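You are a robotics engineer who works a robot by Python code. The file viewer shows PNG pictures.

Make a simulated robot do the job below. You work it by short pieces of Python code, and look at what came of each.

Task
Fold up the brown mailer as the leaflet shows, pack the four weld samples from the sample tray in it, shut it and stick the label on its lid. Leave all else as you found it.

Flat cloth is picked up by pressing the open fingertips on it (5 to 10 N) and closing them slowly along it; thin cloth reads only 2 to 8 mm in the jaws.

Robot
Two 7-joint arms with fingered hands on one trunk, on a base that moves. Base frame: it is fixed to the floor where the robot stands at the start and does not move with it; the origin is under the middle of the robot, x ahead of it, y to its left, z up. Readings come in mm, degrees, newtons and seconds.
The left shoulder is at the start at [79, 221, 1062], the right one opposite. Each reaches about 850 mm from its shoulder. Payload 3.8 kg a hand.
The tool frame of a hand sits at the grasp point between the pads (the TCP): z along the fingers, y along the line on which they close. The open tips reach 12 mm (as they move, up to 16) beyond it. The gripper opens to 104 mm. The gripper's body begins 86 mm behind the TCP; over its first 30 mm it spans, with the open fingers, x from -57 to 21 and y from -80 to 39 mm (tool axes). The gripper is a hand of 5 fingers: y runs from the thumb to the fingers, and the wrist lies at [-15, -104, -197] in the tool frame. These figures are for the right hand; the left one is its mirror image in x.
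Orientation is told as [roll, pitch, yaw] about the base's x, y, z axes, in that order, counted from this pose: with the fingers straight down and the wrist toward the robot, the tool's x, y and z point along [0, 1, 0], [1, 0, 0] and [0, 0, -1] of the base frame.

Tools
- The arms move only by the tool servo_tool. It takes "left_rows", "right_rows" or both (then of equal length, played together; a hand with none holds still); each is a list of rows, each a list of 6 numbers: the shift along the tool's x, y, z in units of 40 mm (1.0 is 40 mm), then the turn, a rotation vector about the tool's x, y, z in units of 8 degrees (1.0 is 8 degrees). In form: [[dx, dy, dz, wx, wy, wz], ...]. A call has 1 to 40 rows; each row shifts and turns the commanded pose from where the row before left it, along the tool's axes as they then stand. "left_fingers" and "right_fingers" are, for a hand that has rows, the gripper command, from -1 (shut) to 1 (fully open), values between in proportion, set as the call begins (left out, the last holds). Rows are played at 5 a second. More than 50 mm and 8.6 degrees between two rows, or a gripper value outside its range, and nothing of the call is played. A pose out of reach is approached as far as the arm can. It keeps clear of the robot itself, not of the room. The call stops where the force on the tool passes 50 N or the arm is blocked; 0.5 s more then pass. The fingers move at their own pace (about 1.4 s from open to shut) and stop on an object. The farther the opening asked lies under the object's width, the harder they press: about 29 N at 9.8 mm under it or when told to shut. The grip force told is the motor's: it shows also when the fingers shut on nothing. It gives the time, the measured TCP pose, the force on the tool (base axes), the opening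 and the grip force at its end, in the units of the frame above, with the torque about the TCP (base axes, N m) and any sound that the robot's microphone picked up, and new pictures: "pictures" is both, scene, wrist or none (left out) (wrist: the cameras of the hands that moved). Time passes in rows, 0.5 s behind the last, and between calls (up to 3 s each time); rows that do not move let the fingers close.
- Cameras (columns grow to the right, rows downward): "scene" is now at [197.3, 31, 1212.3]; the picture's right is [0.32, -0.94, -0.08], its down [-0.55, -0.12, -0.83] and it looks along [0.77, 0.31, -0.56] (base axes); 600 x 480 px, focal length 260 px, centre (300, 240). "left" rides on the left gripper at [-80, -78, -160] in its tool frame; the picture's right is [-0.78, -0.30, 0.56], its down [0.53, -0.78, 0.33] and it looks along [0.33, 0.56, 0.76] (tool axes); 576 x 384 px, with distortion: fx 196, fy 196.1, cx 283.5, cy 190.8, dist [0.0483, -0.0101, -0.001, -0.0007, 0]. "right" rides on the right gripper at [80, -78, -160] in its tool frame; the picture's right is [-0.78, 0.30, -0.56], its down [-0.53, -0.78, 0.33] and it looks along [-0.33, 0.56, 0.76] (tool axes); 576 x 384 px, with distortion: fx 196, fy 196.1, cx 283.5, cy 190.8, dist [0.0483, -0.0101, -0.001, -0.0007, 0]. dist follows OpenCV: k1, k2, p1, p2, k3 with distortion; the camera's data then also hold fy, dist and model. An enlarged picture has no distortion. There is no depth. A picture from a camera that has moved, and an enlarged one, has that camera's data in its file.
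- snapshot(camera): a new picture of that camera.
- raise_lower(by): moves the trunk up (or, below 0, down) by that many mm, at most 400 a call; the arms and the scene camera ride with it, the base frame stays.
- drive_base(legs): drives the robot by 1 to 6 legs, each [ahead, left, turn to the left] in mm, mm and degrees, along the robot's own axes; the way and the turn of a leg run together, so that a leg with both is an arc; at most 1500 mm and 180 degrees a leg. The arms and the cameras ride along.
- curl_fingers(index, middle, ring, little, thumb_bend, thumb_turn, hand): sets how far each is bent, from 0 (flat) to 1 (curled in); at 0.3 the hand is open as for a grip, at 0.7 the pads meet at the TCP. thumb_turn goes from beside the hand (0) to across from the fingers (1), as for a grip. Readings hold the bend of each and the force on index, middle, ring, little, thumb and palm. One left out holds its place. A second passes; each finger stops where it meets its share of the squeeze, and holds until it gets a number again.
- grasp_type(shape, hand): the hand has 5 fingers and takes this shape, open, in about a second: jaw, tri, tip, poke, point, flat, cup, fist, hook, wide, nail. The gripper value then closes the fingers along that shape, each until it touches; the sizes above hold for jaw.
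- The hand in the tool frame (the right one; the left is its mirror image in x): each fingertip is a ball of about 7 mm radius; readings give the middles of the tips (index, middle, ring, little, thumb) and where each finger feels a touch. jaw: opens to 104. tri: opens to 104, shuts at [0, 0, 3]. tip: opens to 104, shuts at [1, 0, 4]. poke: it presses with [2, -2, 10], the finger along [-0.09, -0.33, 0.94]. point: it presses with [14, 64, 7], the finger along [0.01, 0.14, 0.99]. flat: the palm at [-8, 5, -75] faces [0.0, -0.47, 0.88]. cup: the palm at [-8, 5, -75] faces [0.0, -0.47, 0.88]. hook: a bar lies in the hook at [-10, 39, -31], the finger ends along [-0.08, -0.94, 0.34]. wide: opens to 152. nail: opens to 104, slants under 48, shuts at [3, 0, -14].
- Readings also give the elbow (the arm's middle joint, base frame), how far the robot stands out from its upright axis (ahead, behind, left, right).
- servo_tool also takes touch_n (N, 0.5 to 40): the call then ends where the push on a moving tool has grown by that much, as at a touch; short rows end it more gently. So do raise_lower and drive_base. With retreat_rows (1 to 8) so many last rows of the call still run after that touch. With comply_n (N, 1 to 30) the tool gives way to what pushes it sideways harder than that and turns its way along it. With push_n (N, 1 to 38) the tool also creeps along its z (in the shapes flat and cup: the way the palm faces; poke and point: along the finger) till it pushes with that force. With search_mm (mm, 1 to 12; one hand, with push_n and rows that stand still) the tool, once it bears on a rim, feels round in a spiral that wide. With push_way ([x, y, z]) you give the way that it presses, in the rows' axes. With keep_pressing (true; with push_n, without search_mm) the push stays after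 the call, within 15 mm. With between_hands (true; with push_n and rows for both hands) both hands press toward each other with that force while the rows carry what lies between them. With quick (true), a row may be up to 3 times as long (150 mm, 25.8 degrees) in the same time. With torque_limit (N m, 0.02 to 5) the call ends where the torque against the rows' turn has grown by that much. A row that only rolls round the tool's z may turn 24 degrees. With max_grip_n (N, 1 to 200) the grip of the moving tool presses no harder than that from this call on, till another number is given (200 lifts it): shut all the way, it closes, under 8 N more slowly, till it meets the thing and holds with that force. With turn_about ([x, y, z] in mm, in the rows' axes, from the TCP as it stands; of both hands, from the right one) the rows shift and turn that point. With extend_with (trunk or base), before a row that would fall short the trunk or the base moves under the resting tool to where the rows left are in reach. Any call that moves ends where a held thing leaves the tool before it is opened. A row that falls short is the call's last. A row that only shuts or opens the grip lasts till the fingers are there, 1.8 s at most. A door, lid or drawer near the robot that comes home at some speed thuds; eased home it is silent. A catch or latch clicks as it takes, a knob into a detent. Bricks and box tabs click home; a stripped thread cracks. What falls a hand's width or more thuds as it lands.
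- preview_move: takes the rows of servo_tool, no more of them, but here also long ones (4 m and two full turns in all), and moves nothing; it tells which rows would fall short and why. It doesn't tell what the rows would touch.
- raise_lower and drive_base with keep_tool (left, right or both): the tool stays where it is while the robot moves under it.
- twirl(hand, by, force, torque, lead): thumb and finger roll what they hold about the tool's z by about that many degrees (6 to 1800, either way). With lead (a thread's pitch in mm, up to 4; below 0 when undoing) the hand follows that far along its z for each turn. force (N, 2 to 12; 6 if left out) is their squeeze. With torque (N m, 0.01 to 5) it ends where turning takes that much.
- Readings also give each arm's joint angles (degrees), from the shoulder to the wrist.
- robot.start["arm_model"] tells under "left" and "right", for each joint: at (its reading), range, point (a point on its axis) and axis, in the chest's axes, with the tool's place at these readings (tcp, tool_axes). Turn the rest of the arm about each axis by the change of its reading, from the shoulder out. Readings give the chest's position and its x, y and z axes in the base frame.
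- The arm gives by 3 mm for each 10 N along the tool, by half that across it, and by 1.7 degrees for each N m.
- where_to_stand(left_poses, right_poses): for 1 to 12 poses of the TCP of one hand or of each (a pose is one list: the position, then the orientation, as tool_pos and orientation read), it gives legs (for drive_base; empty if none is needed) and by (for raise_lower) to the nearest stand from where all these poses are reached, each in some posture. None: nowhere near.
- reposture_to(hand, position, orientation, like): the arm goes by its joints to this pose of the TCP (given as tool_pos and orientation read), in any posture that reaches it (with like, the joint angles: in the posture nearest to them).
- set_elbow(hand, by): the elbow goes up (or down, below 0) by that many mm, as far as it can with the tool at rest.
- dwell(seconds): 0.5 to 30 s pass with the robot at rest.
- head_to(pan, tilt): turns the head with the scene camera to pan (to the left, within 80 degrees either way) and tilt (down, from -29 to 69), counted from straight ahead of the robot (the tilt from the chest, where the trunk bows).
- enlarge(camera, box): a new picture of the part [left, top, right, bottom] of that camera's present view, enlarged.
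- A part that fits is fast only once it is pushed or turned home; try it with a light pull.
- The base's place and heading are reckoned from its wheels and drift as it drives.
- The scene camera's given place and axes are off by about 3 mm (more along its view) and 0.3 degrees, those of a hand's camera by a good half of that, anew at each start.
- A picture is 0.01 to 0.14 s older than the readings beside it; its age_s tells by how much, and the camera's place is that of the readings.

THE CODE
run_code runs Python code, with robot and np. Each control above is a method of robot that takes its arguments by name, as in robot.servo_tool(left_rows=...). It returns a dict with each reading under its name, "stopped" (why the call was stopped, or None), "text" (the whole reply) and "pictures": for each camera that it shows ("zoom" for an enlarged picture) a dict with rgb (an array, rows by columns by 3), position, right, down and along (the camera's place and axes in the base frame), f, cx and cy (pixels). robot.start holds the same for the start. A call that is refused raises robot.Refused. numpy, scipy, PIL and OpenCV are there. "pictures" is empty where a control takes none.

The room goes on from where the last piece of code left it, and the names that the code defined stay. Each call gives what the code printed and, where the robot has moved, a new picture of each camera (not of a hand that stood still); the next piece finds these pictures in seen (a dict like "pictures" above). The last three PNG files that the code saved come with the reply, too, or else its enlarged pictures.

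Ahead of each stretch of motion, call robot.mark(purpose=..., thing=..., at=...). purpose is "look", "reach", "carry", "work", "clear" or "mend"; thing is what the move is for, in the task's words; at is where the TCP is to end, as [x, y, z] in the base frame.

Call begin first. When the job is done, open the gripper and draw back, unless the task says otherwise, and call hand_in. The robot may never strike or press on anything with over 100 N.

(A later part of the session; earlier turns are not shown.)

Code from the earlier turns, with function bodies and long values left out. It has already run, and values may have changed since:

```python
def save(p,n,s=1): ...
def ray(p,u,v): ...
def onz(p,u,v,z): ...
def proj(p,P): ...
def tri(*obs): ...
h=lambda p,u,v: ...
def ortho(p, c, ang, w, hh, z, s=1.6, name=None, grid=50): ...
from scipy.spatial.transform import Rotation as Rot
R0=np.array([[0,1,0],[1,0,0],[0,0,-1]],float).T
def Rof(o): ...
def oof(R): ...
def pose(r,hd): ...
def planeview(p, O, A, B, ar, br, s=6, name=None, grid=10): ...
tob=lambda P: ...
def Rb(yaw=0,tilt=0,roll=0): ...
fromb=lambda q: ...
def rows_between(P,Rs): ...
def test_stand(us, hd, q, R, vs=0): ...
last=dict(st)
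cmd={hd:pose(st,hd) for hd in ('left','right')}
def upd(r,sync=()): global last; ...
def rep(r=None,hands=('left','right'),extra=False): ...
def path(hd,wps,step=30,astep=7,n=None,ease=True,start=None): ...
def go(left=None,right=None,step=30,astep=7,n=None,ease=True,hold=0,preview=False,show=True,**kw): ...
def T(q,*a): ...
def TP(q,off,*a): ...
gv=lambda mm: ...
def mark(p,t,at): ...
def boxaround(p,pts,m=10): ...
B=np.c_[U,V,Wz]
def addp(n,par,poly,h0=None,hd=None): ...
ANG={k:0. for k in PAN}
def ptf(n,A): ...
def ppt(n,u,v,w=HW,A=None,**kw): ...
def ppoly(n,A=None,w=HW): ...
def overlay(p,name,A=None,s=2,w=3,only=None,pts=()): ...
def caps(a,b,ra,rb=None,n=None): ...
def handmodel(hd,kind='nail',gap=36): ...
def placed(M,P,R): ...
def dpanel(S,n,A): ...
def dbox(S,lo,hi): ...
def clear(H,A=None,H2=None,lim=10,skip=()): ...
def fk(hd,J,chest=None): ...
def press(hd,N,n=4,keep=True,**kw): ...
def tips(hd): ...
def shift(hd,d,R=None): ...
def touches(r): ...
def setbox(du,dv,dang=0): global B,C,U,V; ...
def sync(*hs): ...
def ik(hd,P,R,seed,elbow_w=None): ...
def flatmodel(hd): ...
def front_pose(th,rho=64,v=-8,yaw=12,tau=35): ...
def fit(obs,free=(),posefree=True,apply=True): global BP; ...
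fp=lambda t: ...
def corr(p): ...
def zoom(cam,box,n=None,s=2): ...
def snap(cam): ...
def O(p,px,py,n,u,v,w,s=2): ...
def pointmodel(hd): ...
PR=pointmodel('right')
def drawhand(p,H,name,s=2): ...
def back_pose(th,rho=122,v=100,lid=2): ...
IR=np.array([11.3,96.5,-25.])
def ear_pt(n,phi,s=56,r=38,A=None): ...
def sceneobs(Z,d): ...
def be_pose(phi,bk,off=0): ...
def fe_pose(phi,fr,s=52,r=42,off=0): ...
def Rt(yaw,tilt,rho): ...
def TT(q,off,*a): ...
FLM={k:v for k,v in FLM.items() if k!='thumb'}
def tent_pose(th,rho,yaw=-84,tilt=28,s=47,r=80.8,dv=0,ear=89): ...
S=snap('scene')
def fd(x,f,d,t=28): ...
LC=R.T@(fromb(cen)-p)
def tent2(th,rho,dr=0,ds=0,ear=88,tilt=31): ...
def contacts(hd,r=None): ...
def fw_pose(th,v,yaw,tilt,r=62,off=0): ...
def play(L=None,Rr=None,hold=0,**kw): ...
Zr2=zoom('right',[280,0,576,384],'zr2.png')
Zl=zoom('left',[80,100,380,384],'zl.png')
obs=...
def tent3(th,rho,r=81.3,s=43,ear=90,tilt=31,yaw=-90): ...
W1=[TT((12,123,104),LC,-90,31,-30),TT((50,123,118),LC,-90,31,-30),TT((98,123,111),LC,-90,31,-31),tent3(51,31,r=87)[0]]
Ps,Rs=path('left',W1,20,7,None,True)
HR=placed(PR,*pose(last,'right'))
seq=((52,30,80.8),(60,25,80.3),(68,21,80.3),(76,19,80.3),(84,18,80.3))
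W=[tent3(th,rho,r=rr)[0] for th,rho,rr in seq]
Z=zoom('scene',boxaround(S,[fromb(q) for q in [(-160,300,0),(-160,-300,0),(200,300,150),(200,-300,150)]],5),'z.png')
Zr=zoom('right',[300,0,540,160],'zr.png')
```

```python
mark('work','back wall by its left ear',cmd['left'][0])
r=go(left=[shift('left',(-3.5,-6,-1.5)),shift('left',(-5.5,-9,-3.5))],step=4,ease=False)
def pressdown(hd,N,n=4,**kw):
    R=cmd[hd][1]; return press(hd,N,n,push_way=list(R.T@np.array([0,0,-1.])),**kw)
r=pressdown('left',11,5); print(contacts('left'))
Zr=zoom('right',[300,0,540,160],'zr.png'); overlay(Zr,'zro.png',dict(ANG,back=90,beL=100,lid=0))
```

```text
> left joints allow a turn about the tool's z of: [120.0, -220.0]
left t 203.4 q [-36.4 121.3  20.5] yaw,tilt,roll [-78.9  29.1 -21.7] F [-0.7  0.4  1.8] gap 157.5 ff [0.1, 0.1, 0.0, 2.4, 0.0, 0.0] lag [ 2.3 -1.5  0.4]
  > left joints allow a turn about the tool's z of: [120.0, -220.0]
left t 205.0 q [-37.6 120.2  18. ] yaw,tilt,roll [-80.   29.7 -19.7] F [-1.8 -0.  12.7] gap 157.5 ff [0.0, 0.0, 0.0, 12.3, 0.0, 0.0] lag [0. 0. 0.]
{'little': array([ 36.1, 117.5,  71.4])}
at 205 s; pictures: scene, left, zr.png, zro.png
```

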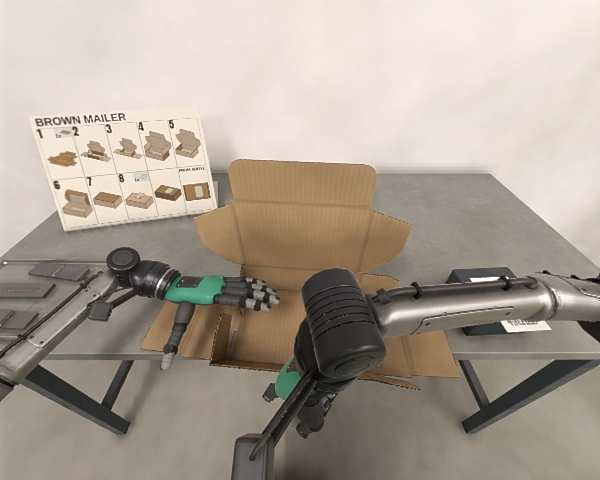

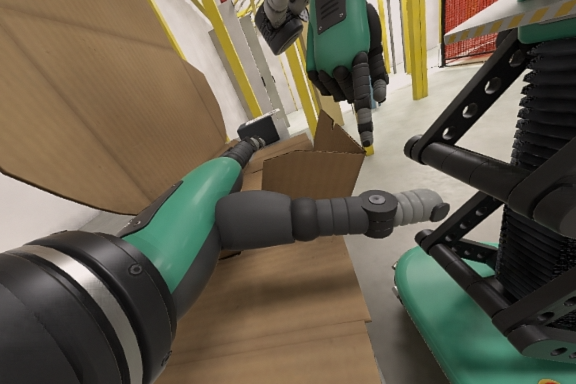

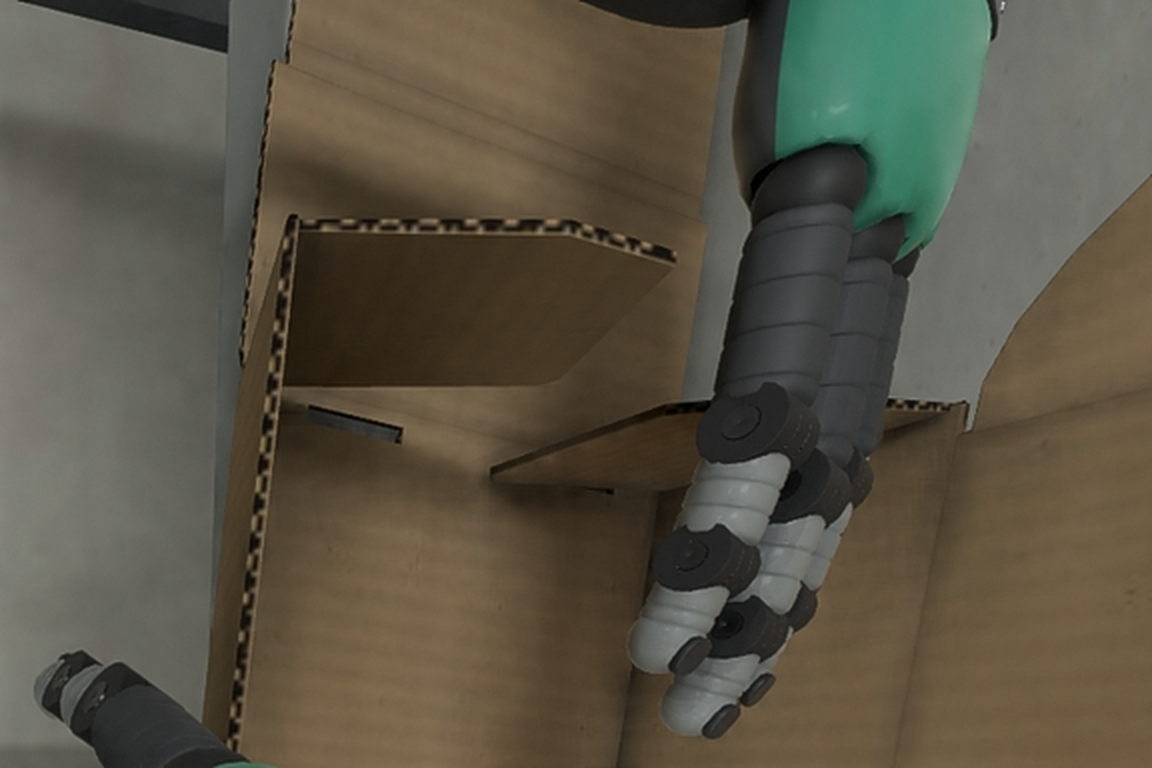

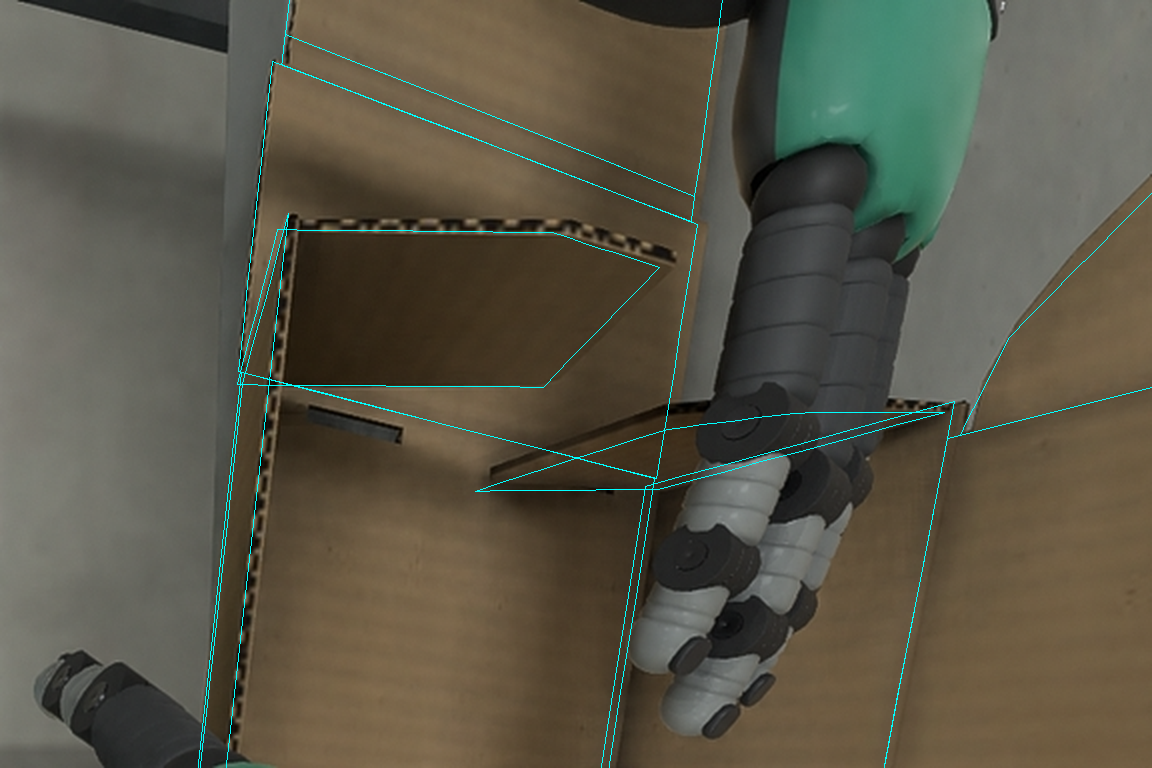

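```python
W=[fw_pose(th,40,59,-31,r=62,off=o)[0] for th,o in ((60,6),(70,2),(80,1),(90,0))]
mark('work','front wall',W[-1][0])
r=go(right=W,step=8,hold=1,touch_n=4.5)
print(contacts('right'),contacts('left')); rep(hands=('left',))
Zr=zoom('right',[250,0,490,160],'zr.png'); overlay(Zr,'zro.png',dict(ANG,back=90,beL=98,lid=0,front=89))
```

```text
> right joints allow a turn about the tool's z of: [150.0, -190.0]
right t 208.9 q [-128.6  -47.8   91.6] yaw,tilt,roll [ 59.3 -31.3   0.1] F [-1.3  0.  -0.6] gap 56.0 ff [1.5, 0.0, 0.0, 0.0, 0.1, 0.1] lag [-0.4  0.1  0.1]
{'index': array([-78.8,  50.1,  62.8])} {'little': array([ 36.8, 119.5,  73. ])}
  > right joints allow a turn about the tool's z of: [150.0, -190.0]
left t 208.9 q [-34.9 120.5  17.3] yaw,tilt,roll [-79.2  29.5 -20.5] F [ 1.7  0.4 10.1] gap 157.5 ff [0.0, 0.1, 0.0, 9.7, 0.0, 0.1] lag [-2.6 -0.3  0.7]
at 209 s; pictures: scene, right, zr.png, zro.png
```

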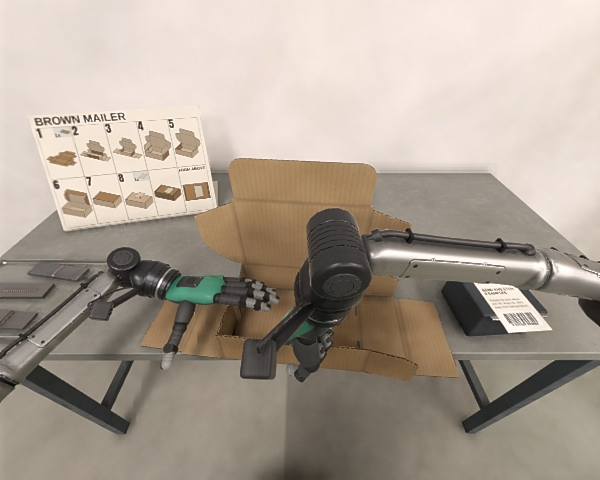

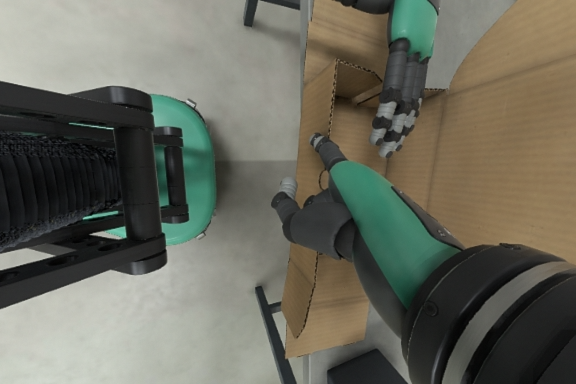

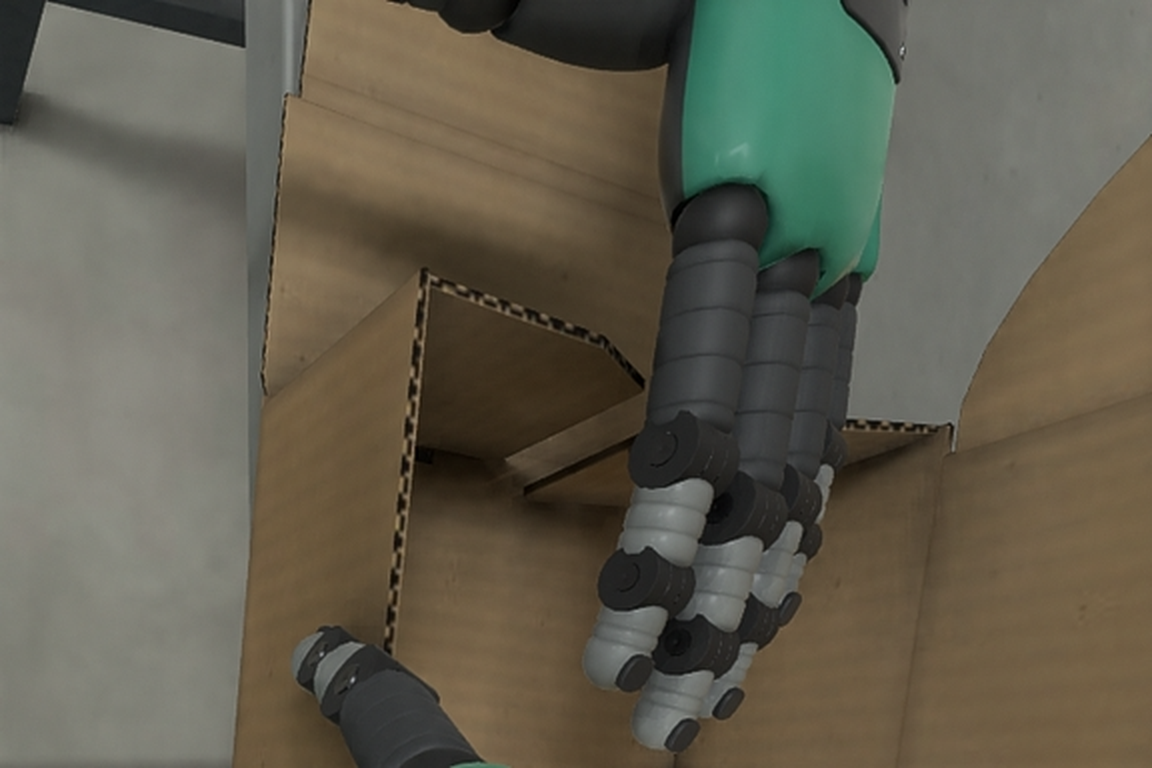

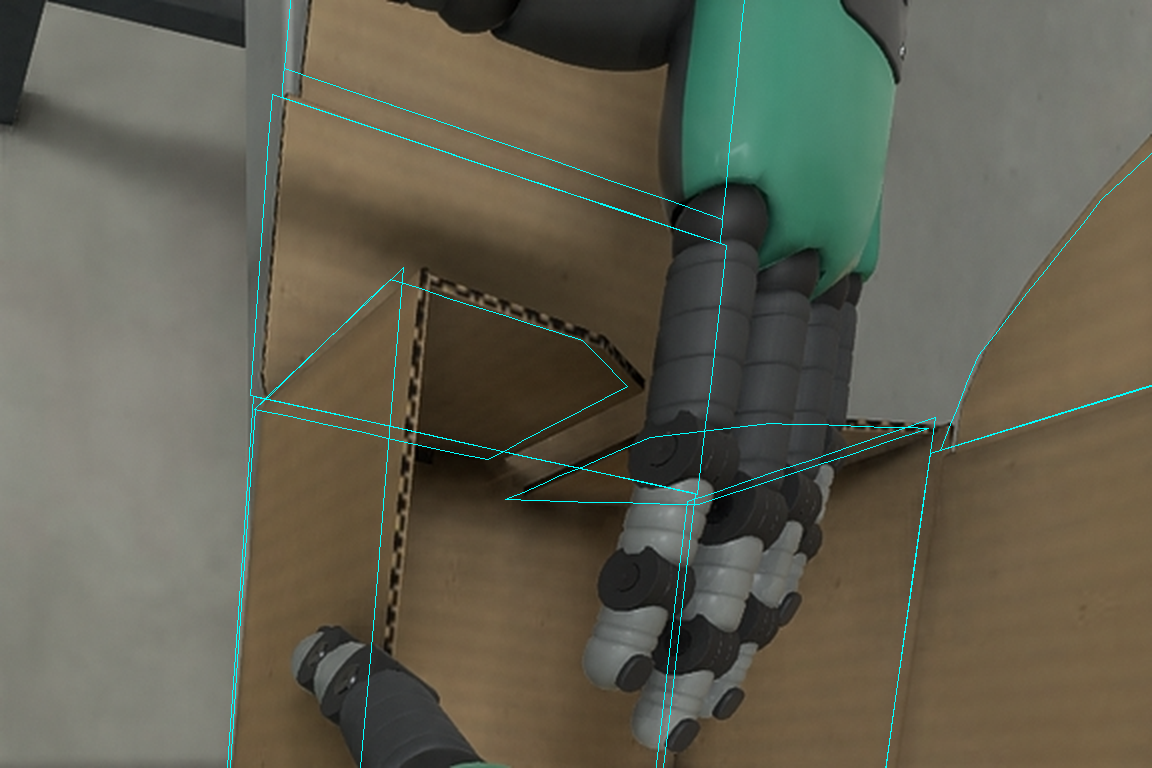

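```python
Z=zoom('scene',boxaround(S,[fromb(q) for q in [(-160,300,0),(-160,-300,0),(200,300,150),(200,-300,150)]],5),'z.png')
obs=[(Zr,287,95,2,'soL',-81.4,202.6,3),(Zr,425,270,2,'front',-158.4,122.1,1.5),(Zr,604,338,2,'feL',-152.9,173.8,1.5),(Zr,644,383,2,'feL',-140,198.6,1.5),(Zr,505,460,2,'feL',-83.4,198.6,3),(Zr,527,492,2,'beL',83.4,198.6,1.5),(Zr,951,425,2,'back',158.4,122.1,1.5),
  (seen['right'],286,358,1,'siR',-76.5,-286,3)]
ANG.update(front=89,back=90,beL=98,lid=0)
fit(obs,('back','beL','front','feL'))
sync('left'); p,R=pose(last,'left'); print(tob(p+R@LC),tips('left'))
e=Rot.from_matrix(B.T@R@R0.T@Rot.from_euler('y',31,degrees=True).as_matrix()).as_euler('yxz',degrees=True); print(e)
def rollabout(hd,pt,axis,ang,d=(0,0,0)):
    P,R=cmd[hd]; Q=Rot.from_rotvec(B@np.array(axis,float)*np.radians(ang)).as_matrix(); c=fromb(pt)
    return (c+Q@(P-c)+B@np.array(d,float),Q@R)
cp=contacts('left',last)['little']; print(cp)
W=[rollabout('left',cp,(0,-1,0),a) for a in (5,10,15.5)]
for P,R_ in W: print(tob(P+R_@fd(-10,15,-81)),tob(P+R_@LC))
```

```text
pose [-138.9   -2.3   -5.4] {'back': np.float64(88.8), 'beL': np.float64(97.5), 'front': np.float64(89.5), 'feL': np.float64(90.3)} res [1.3 0.6 0.3 0.3 1.2 1.1 1.2 0.4]
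[ 34.3 114.4  79.1] [[ -28.9   51.2   87.9]
 [  -7.3   39.8   81.8]
 [  13.4   49.    75.4]
 [  28.3   74.8   72.4]
 [-127.4  190.7   63.4]]
[ -0.1 -17.7 -89.3]
[ 31.4 119.4  73. ]
[-26.8 109.6  93.2] [ 33.7 114.4  79.3]
[-28.3 109.6  88. ] [ 33.2 114.4  79.5]
[-29.5 109.6  82.2] [ 32.6 114.4  79.6]
at 209 s; pictures: z.png
```

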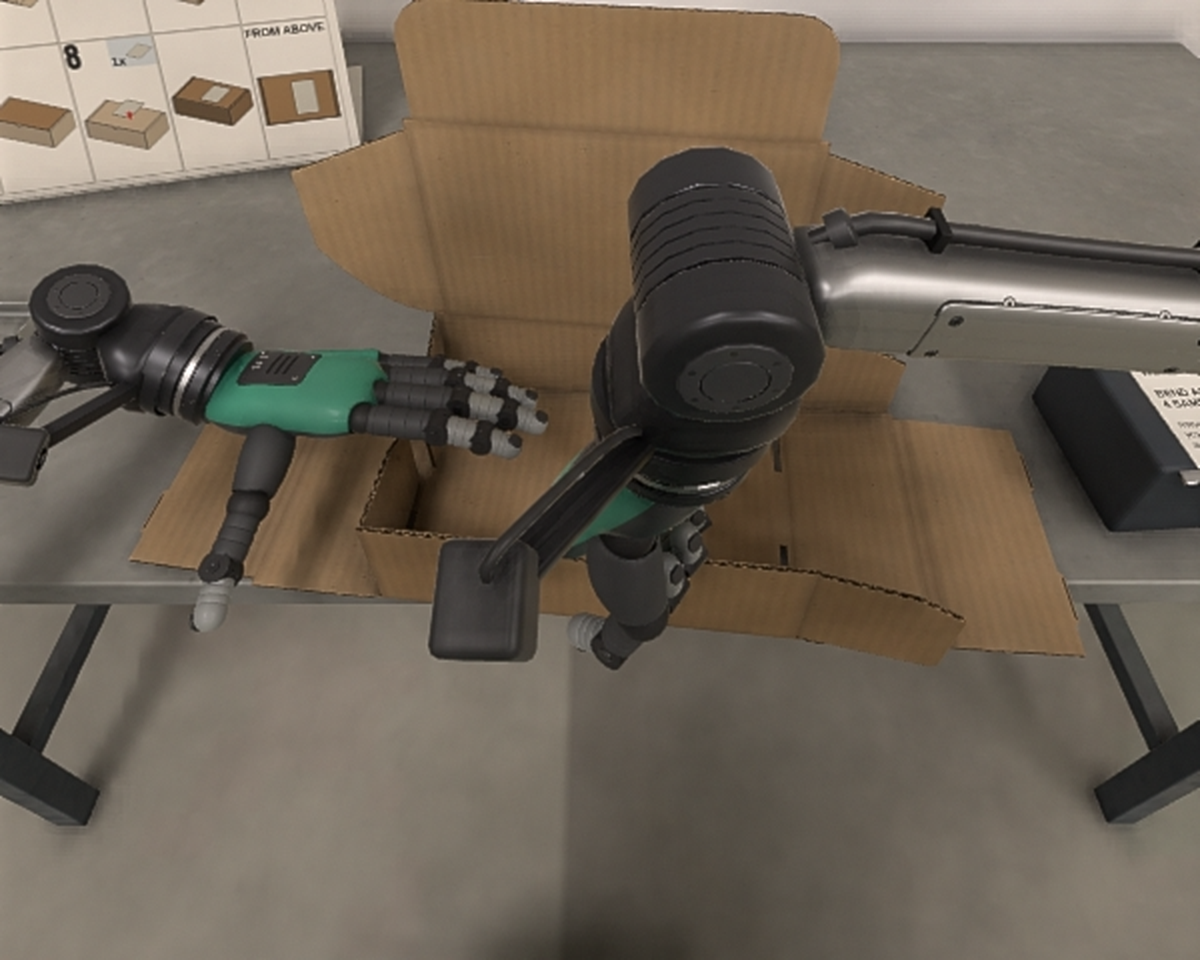

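```python
W=[rollabout('left',cp,(0,-1,0),a,(0.1*a,0,0)) for a in (5,10,15.5)]
mark('work','left ears',W[-1][0])
pw=list(W[1][1].T@np.array([0,0,-1.]))
r=go(left=W,astep=2.5,ease=False,hold=3,push_n=10,push_way=pw,keep_pressing=True); sync('left')
print(contacts('left'),contacts('right'),tips('left')); rep(hands=('right',))
Zr=zoom('right',[250,0,490,160],'zr.png'); overlay(Zr,'zro.png')
```

```text
> left joints allow a turn about the tool's z of: [120.0, -210.0]
left t 211.4 q [-21.1 120.5   2. ] yaw,tilt,roll [-88.1  31.5  -3. ] F [1.4 0.5 8.9] gap 157.2 ff [0.0, 0.0, 0.1, 8.6, 0.1, 0.1] lag [-0.1 -0.5 -1.8]
{'little': array([ 31.2, 120.1,  72.9])} {'index': array([-82.9,  52.7,  64.2])} [[ -30.1   52.1   71.9]
 [  -6.7   40.5   73.2]
 [  15.1   49.7   72.5]
 [  30.4   75.4   73.3]
 [-116.9  191.8   23.4]]
  > left joints allow a turn about the tool's z of: [120.0, -210.0]
right t 211.4 q [-133.2  -49.    91.6] yaw,tilt,roll [ 59.4 -31.2   0.1] F [-1.7 -1.3 -0.6] gap 57.7 ff [1.1, 0.0, 0.0, 0.0, 0.0, 0.1] lag [-0.3  0.2  0.1]
at 212 s; pictures: scene, left, zr.png, zro.png
```

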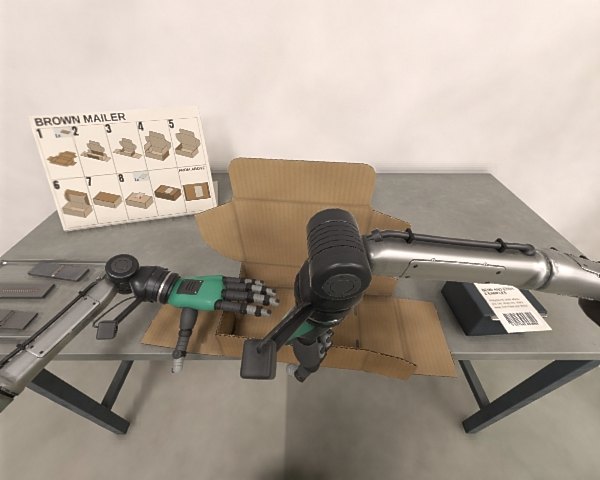

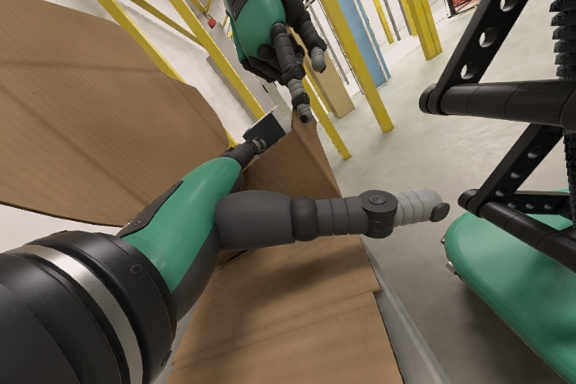

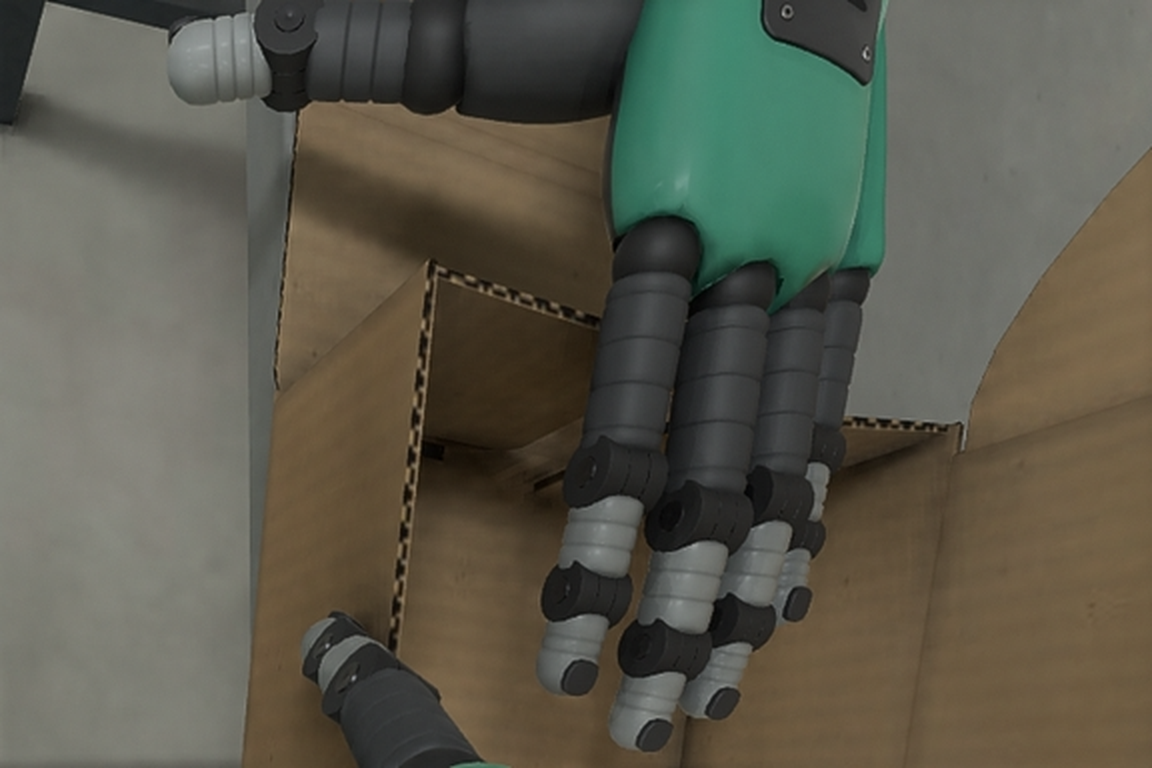

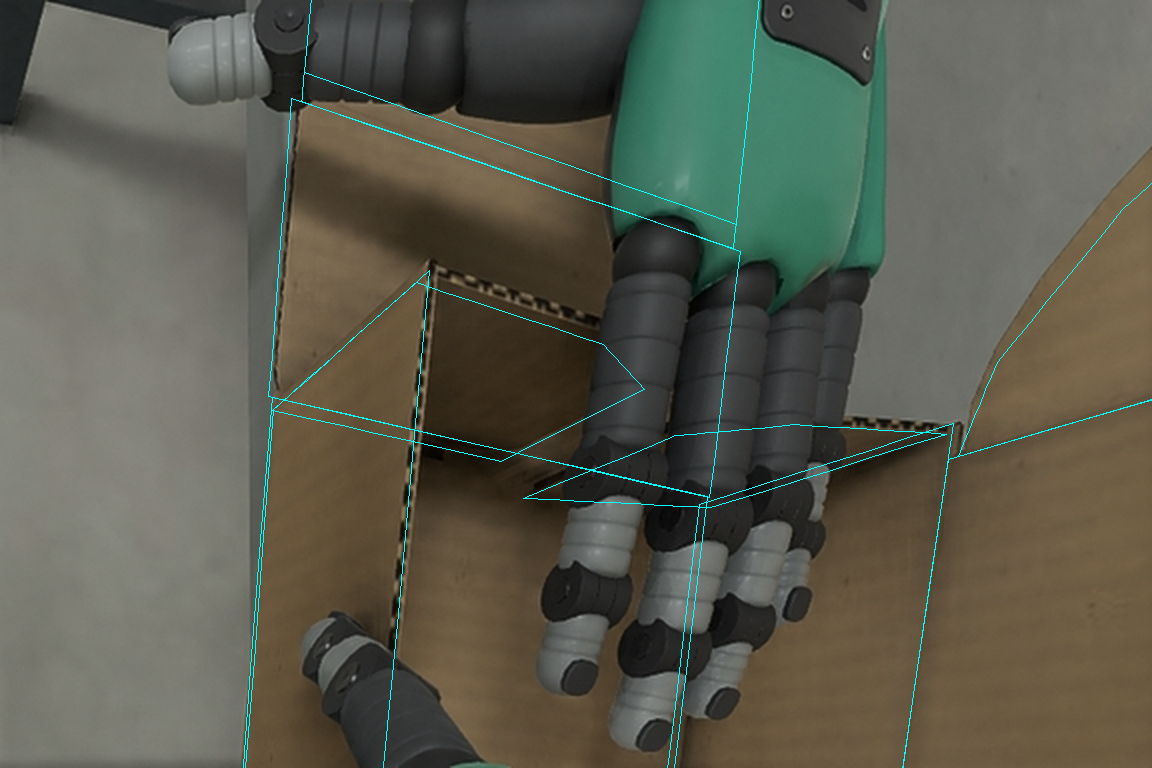

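```python
cp=np.array([31.2,120.1,72.9])
W=[rollabout('left',cp,(0,-1,0),3.5)]
pw=list(W[0][1].T@np.array([0,0,-1.]))
r=go(left=W,astep=1.8,ease=False,hold=3,push_n=15,push_way=pw,keep_pressing=True); sync('left')
print(contacts('left'),contacts('right'),tips('left')); rep(hands=('right',))
Zr=zoom('right',[250,0,490,160],'zr.png')
```

```text
> left joints allow a turn about the tool's z of: [120.0, -220.0]
left t 213.0 q [-18.1 120.8  -1. ] yaw,tilt,roll [-90.6  31.4   1.5] F [-0.6  0.2 13.5] gap 157.4 ff [6.3, 0.0, 0.0, 7.6, 0.0, 0.0] lag [ 1.4 -0.3 -0.1]
Traceback (most recent call last):
  File "code102", line 5, in <module>
    print(contacts('left'),contacts('right'),tips('left')); rep(hands=('right',))
                           ~~~~~~~~^^^^^^^^^
  File "code90", line 16, in contacts
    l=[x for x in r['text'].split('\n') if x.startswith(hd+'_touch')][0].split(':',1)[1].replace('-,','None,').replace('-]','None]')
      ~~~~~~~~~~~~~~~~~~~~~~~~~~~~~~~~~~~~~~~~~~~~~~~~~~~~~~~~~~~~~~~^^^
IndexError: list index out of range
at 213 s; pictures: scene, right, left
```

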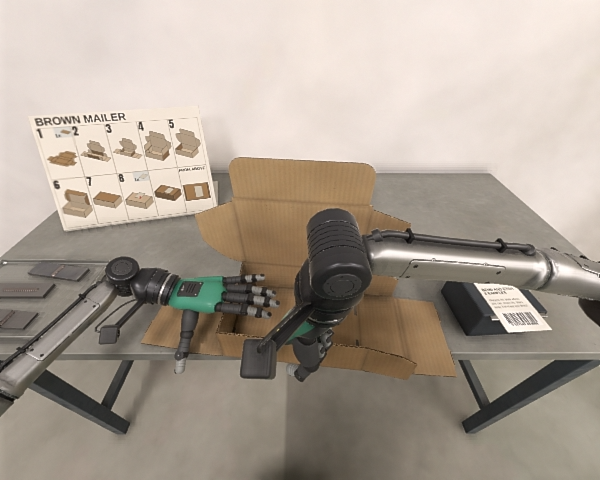

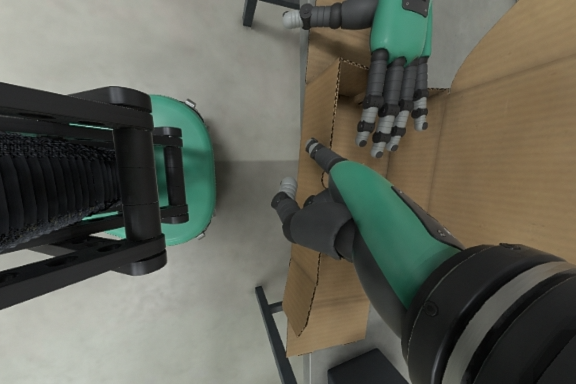

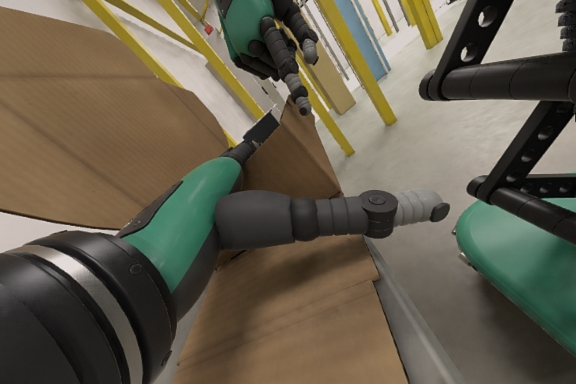

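```python
def contacts(hd,r=None):
    r=r or last; p,R=pose(last,hd); out={}
    L=[x for x in r['text'].split('\n') if x.startswith(hd+'_touch')]
    if not L: return out
    l=L[0].split(':',1)[1].replace('-,','None,').replace('-]','None]')
    for n,c in zip(('index','middle','ring','little','thumb','palm'),eval(l)):
        if c is not None: out[n]=tob(p+R@np.array(c)).round(1)
    return out
print(contacts('left'),tips('left'))
Zr=zoom('right',[250,0,490,160],'zr.png')
Zr2=zoom('right',[240,224,480,384],'zr2.png')
Z=zoom('scene',boxaround(S,[fromb(q) for q in [(-160,300,0),(-160,-300,0),(200,300,150),(200,-300,150)]],5),'z.png')
```

```text
{'index': array([-30.9, 127.1,  74.4]), 'little': array([ 33.5, 120.3,  73.3])} [[ -29.5   52.5   69. ]
 [  -8.6   40.6   70.8]
 [  13.1   49.7   71.5]
 [  42.7   75.4   79.3]
 [-114.9  192.3   14.1]]
at 213 s; pictures: zr.png, zr2.png, z.png
```

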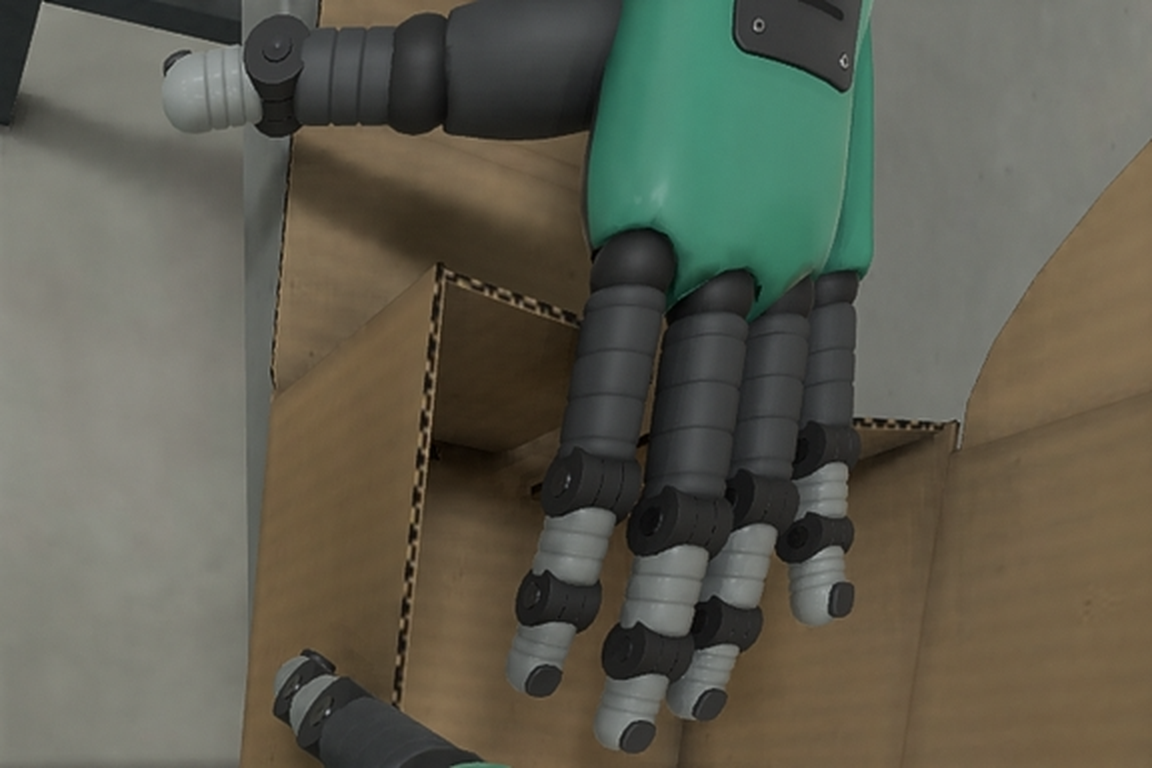

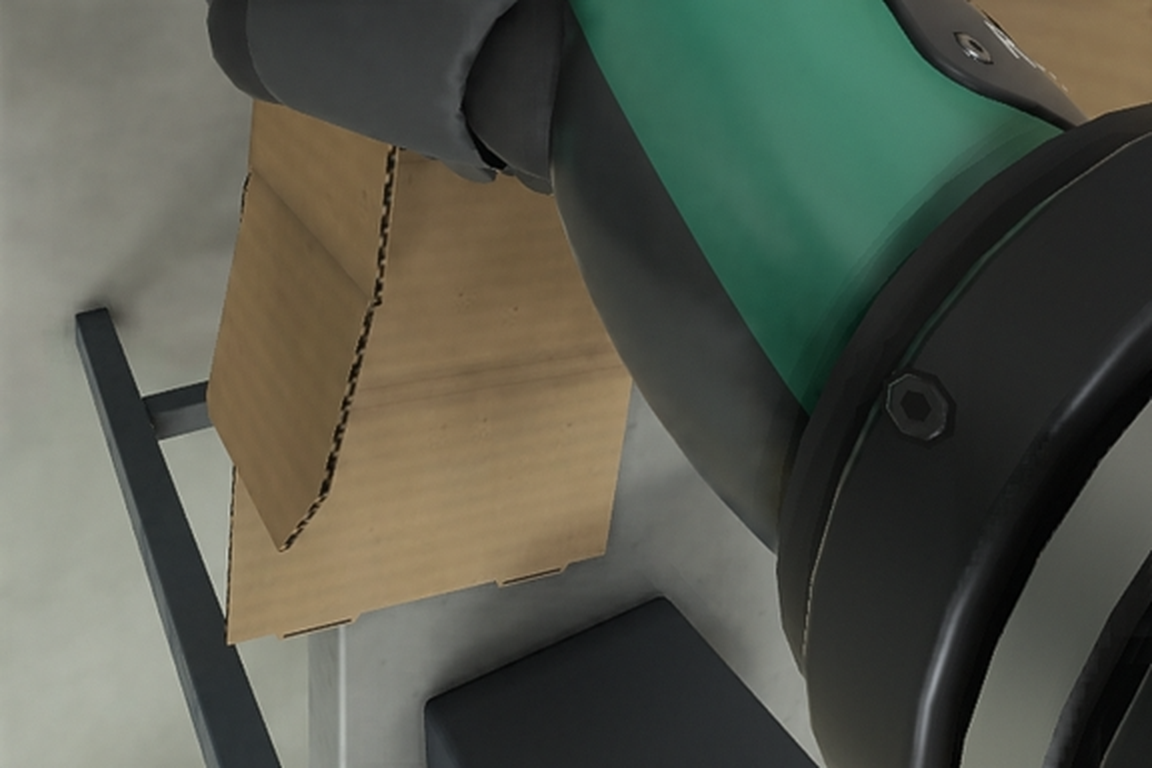

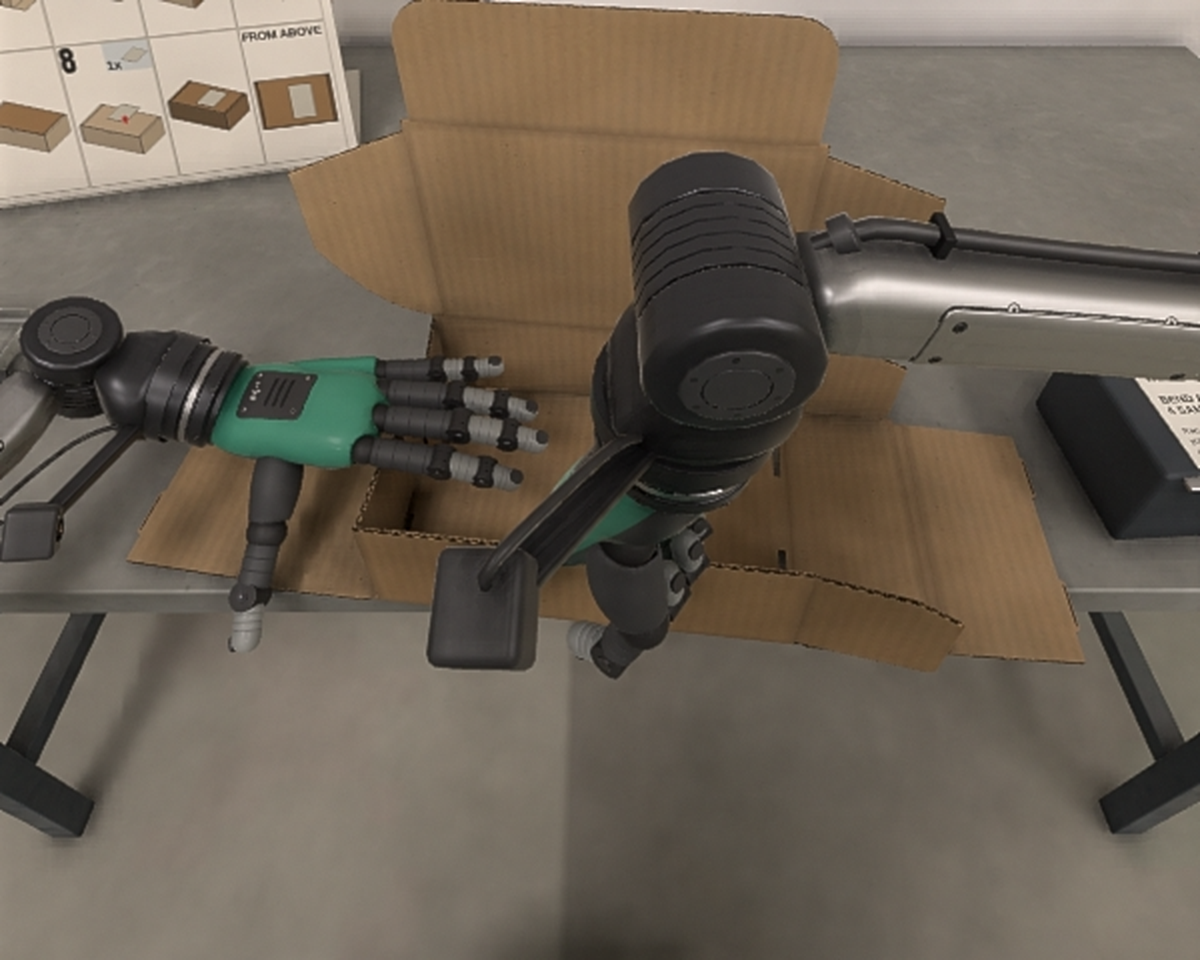

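```python
obs=[(Zr,440,266,2,'front',-158.4,122.1,1.5),(Zr,533,492,2,'beL',83.4,198.6,1.5),(Zr,957,423,2,'back',158.4,122.1,1.5),
 (Zr2,228,644,2,'siR',-76.5,-286,3),(Zr2,605,555,2,'siR',76.5,-286,3),(Zr2,283,548,2,'feR',-140,-198.6,1.5),(Zr2,325,494,2,'feR',-152.9,-173.8,1.5),
 (Z,127,560,2,'siL',-76.5,286,3),(Z,1084,662,2,'siR',-76.5,-286,3),(Z,1012,437,2,'siR',76.5,-286,3),(Z,354,529,2,'front',-158.4,122.1,1.5),(Z,962,626,2,'feR',-140,-198.6,1.5),(Z,933,670,2,'feR',-83.4,-198.6,1.5),
 (Z,907,369,2,'beR',140,-198.6,3),(Z,892,419,2,'beR',83.4,-198.6,3),(Z,290,174,2,'leL',287,182.7,3),(Z,403,132,2,'leL',309.8,113.2,3),(Z,945,201,2,'leR',287,-182.7,3),(Z,828,155,2,'leR',309.8,-113.2,3)]
fit(obs,('back','beL','front','feR','beR','lid','leL','leR'))
print(contacts('left'))
def feR_pose(phi,s=60,r=42):
    q,A=ear_pt('feR',phi,s=s,r=r)
    return TP(q,IR,np.interp(phi,[-25,45,120,175],[78,86,96,102]),np.interp(phi,[0,90,175],[-22,-22,-28])),A
def beR_pose(phi,s=58,r=38):
    q,A=ear_pt('beR',phi,s=s,r=r,A=dict(ANG,feR=88))
    return TP(q,IR,np.interp(phi,[-25,45,120,175],[106,92,80,72]),np.interp(phi,[0,90,175],[-6,-12,-20])),A
HL=placed(FLM,*pose(last,'left'))
J=np.array(last['right_joint angles'])
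for f_,nm in ((feR_pose,'feR'),(beR_pose,'beR')):
  for phi in (-22,-5,20,50,80,110,140,160,170):
    (P,R),A=f_(phi); J,e,el=ik('right',P,R,J)
    print(nm,phi,tob(P+R@IR).round(),clear(placed(PR,P,R),A,HL,lim=8),J.round(),round(e,1))
```

```text
pose [-136.4   -1.    -6.2] {'back': np.float64(89.5), 'beL': np.float64(98.2), 'front': np.float64(90.4), 'feR': np.float64(-6.9), 'beR': np.float64(-0.1), 'lid': np.float64(2.8), 'leL': np.float64(12.3), 'leR': np.float64(0.9)} res [1.1 1.  0.9 1.3 2.1 1.7 1.7 0.3 2.7 2.4 0.  1.2 0.6 0.7 2.8 0.4 2.1 1.8 1.8]
{'index': array([-35. , 125. ,  74.4]), 'little': array([ 29.4, 119.1,  73.3])}
feR -22 [-111. -174.   44.] [(-2, 'index', 'feR')] [ 81.  93. -84. 143.  87. -68. -24.] 0.0
feR -5 [ -94. -181.   44.] [(0, 'index', 'feR')] [ 81.  91. -83. 139.  89. -69. -28.] 0.0
feR 20 [ -68. -182.   43.] [(-1, 'index', 'feR')] [ 82.  86. -83. 132.  90. -71. -33.] 0.0
feR 50 [ -40. -168.   43.] [(-2, 'index', 'feR')] [ 83.  78. -82. 125.  91. -73. -36.] 0.0
feR 80 [ -23. -141.   43.] [(-3, 'index', 'feR')] [ 83.  70. -82. 119.  91. -75. -37.] 0.0
feR 110 [ -21. -110.   43.] [(-3, 'index', 'feR')] [ 85.  63. -83. 117.  90. -77. -36.] 0.0
feR 140 [-35. -82.  43.] [(-2, 'index', 'feR')] [ 86.  57. -83. 117.  88. -80. -33.] 0.0
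feR 160 [-51. -69.  43.] [(-1, 'index', 'feR')] [ 87.  55. -84. 119.  87. -81. -30.] 0.0
feR 170 [-61. -65.  43.] [(-1, 'index', 'feR')] [ 87.  54. -84. 121.  86. -82. -29.] 0.0
beR -22 [ 111. -173.   39.] [(-2, 'index', 'beR')] [ 78.  47. -72.  65. 107. -84. -87.] 0.0
beR -5 [  95. -179.   39.] [(0, 'index', 'beR'), (7, 'thumb', 'dispenser')] [ 76.  54. -71.  74. 108. -80. -81.] 0.0
beR 20 [  69. -180.   40.] [(-1, 'index', 'beR'), (10, 'thumb', 'dispenser')] [ 73.  62. -71.  87. 107. -75. -72.] 0.0
beR 50 [  42. -166.   40.] [(-2, 'index', 'beR')] [ 72.  68. -72. 100. 103. -69. -60.] 0.0
beR 80 [  25. -141.   40.] [(-3, 'index', 'beR')] [ 72.  70. -73. 109.  97. -67. -47.] 0.0
beR 110 [  23. -111.   40.] [(-3, 'index', 'beR'), (1, 'palm', 'leR'), (4, 'others', 'leR')] [ 74.  67. -74. 113.  90. -67. -33.] 0.0
beR 140 [ 37. -84.  40.] [(-13, 'palm', 'leR'), (-8, 'others', 'leR'), (-2, 'index', 'beR'), (0, 'wrist', 'leR')] [ 76.  61. -75. 113.  85. -70. -22.] 0.0
beR 160 [ 52. -71.  40.] [(-17, 'palm', 'leR'), (-17, 'wrist', 'leR'), (-8, 'others', 'leR'), (-1, 'index', 'beR'), (-1, 'others', 'lid'), (1, 'palm', 'lid'), (5, 'others', 'back'), (6, 'others', 'beR')] [ 78.  56. -76. 110.  83. -73. -17.] 0.0
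beR 170 [ 62. -67.  40.] [(-24, 'wrist', 'leR'), (-15, 'palm', 'leR'), (-9, 'others', 'leR'), (-4, 'others', 'lid'), (-4, 'palm', 'lid'), (-1, 'index', 'beR'), (-1, 'others', 'back'), (0, 'others', 'beR')] [ 79.  54. -76. 108.  82. -74. -15.] 0.0
at 213 s; pictures: none, as the robot has not moved
```

```python
def beR2(phi,yaw,tilt,s=58,r=42,roll=0):
    q,A=ear_pt('beR',phi,s=s,r=r,A=dict(ANG,feR=88))
    return TP(q,IR,yaw,tilt,roll),A
for phi in (80,110,140,168):
    for yaw in (35,45,55,65,75):
        for tilt in (-5,-18,-30):
            (P,R),A=beR2(phi,yaw,tilt); c=[x for x in clear(placed(PR,P,R),A,HL,lim=14) if not(x[1]=='index' and x[2]=='beR')]
            if not c or c[0][0]>=6: print(phi,yaw,tilt,c)
```

```text
80 35 -5 []
80 35 -18 []
80 35 -30 []
80 45 -5 []
80 45 -18 []
80 45 -30 []
80 55 -5 []
80 55 -18 []
80 55 -30 []
80 65 -5 []
80 65 -18 []
80 65 -30 [(13, 'palm', 'leR')]
80 75 -5 []
80 75 -18 []
110 35 -18 [(6, 'thumb', 'feR'), (8, 'index', 'feR')]
110 45 -18 [(9, 'index', 'feR')]
110 45 -30 [(12, 'thumb', 'feR')]
110 55 -5 [(6, 'index', 'feR')]
110 55 -18 [(10, 'index', 'feR')]
110 55 -30 []
110 65 -5 [(10, 'index', 'feR')]
110 65 -18 [(13, 'index', 'feR')]
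110 65 -30 [(6, 'palm', 'leR'), (10, 'others', 'leR')]
110 75 -5 [(13, 'index', 'feR')]
140 65 -5 [(6, 'thumb', 'feR'), (8, 'palm', 'leR'), (11, 'others', 'leR')]
168 35 -18 [(6, 'thumb', 'feR'), (10, 'index', 'back'), (13, 'others', 'feR')]
at 213 s; pictures: none, as the robot has not moved
```

```python
def beR3(phi,yaw,tilt,rho,s=56,r=50,feR=88):
    q,A=ear_pt('beR',phi,s=s,r=r,A=dict(ANG,feR=feR))
    return TT(q,IR,yaw,tilt,rho),A
for phi in (110,140,168):
    res=[]
    for yaw in (25,35,45,55,65,75,85):
        for tilt in (5,-8,-20,-32):
          for rho in (-25,-12,0,12,25):
            (P,R),A=beR3(phi,yaw,tilt,rho); c=[x for x in clear(placed(PR,P,R),A,HL,lim=25) if not(x[1]=='index' and x[2] in('beR','back'))]
            res.append((c[0][0] if c else 25,yaw,tilt,rho,c[:2]))
    for x in sorted(res,reverse=True)[:8]: print(phi,x)
```

```text
110 (22, 55, -20, 25, [(22, 'index', 'feR'), (24, 'others', 'leR')])
110 (22, 35, -32, 25, [(22, 'index', 'feR'), (22, 'thumb', 'feR')])
110 (21, 85, 5, 12, [(21, 'index', 'feR'), (23, 'others', 'leR')])
110 (21, 65, -8, 25, [(21, 'index', 'feR')])
110 (20, 45, -20, 25, [(20, 'index', 'feR'), (24, 'thumb', 'feR')])
110 (19, 75, 5, 12, [(19, 'index', 'feR'), (23, 'wrist', 'dispenser')])
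110 (19, 75, -8, 25, [(19, 'others', 'leR'), (20, 'palm', 'leR')])
110 (19, 55, -8, 25, [(19, 'index', 'feR')])
140 (24, 25, -32, -12, [(24, 'thumb', 'feR')])
140 (24, 25, -32, -25, [(24, 'thumb', 'front')])
140 (20, 25, -32, 0, [(20, 'thumb', 'feR'), (23, 'others', 'feR')])
140 (17, 75, 5, 25, [(17, 'others', 'leR'), (17, 'palm', 'leR')])
140 (16, 25, -32, 12, [(16, 'thumb', 'feR'), (21, 'others', 'feR')])
140 (15, 75, 5, -25, [(15, 'index', 'feR'), (18, 'others', 'leR')])
140 (15, 35, -32, -25, [(15, 'thumb', 'feR')])
140 (14, 75, -8, -25, [(14, 'thumb', 'feR'), (17, 'others', 'leR')])
168 (22, 25, -20, -25, [(22, 'index', 'lid'), (23, 'others', 'feR')])
168 (21, 35, -32, -25, [(21, 'index', 'lid'), (21, 'others', 'lid')])
168 (20, 25, -32, -25, [(20, 'index', 'lid')])
168 (19, 25, -20, -12, [(19, 'others', 'feR'), (21, 'index', 'lid')])
168 (17, 25, -20, 0, [(17, 'others', 'feR'), (20, 'index', 'lid')])
168 (16, 35, -20, -25, [(16, 'thumb', 'feR'), (22, 'others', 'feR')])
168 (16, 25, -32, -12, [(16, 'palm', 'leR'), (16, 'palm', 'lid')])
168 (15, 45, -32, -25, [(15, 'palm', 'lid'), (16, 'others', 'lid')])
at 213 s; pictures: none, as the robot has not moved
```

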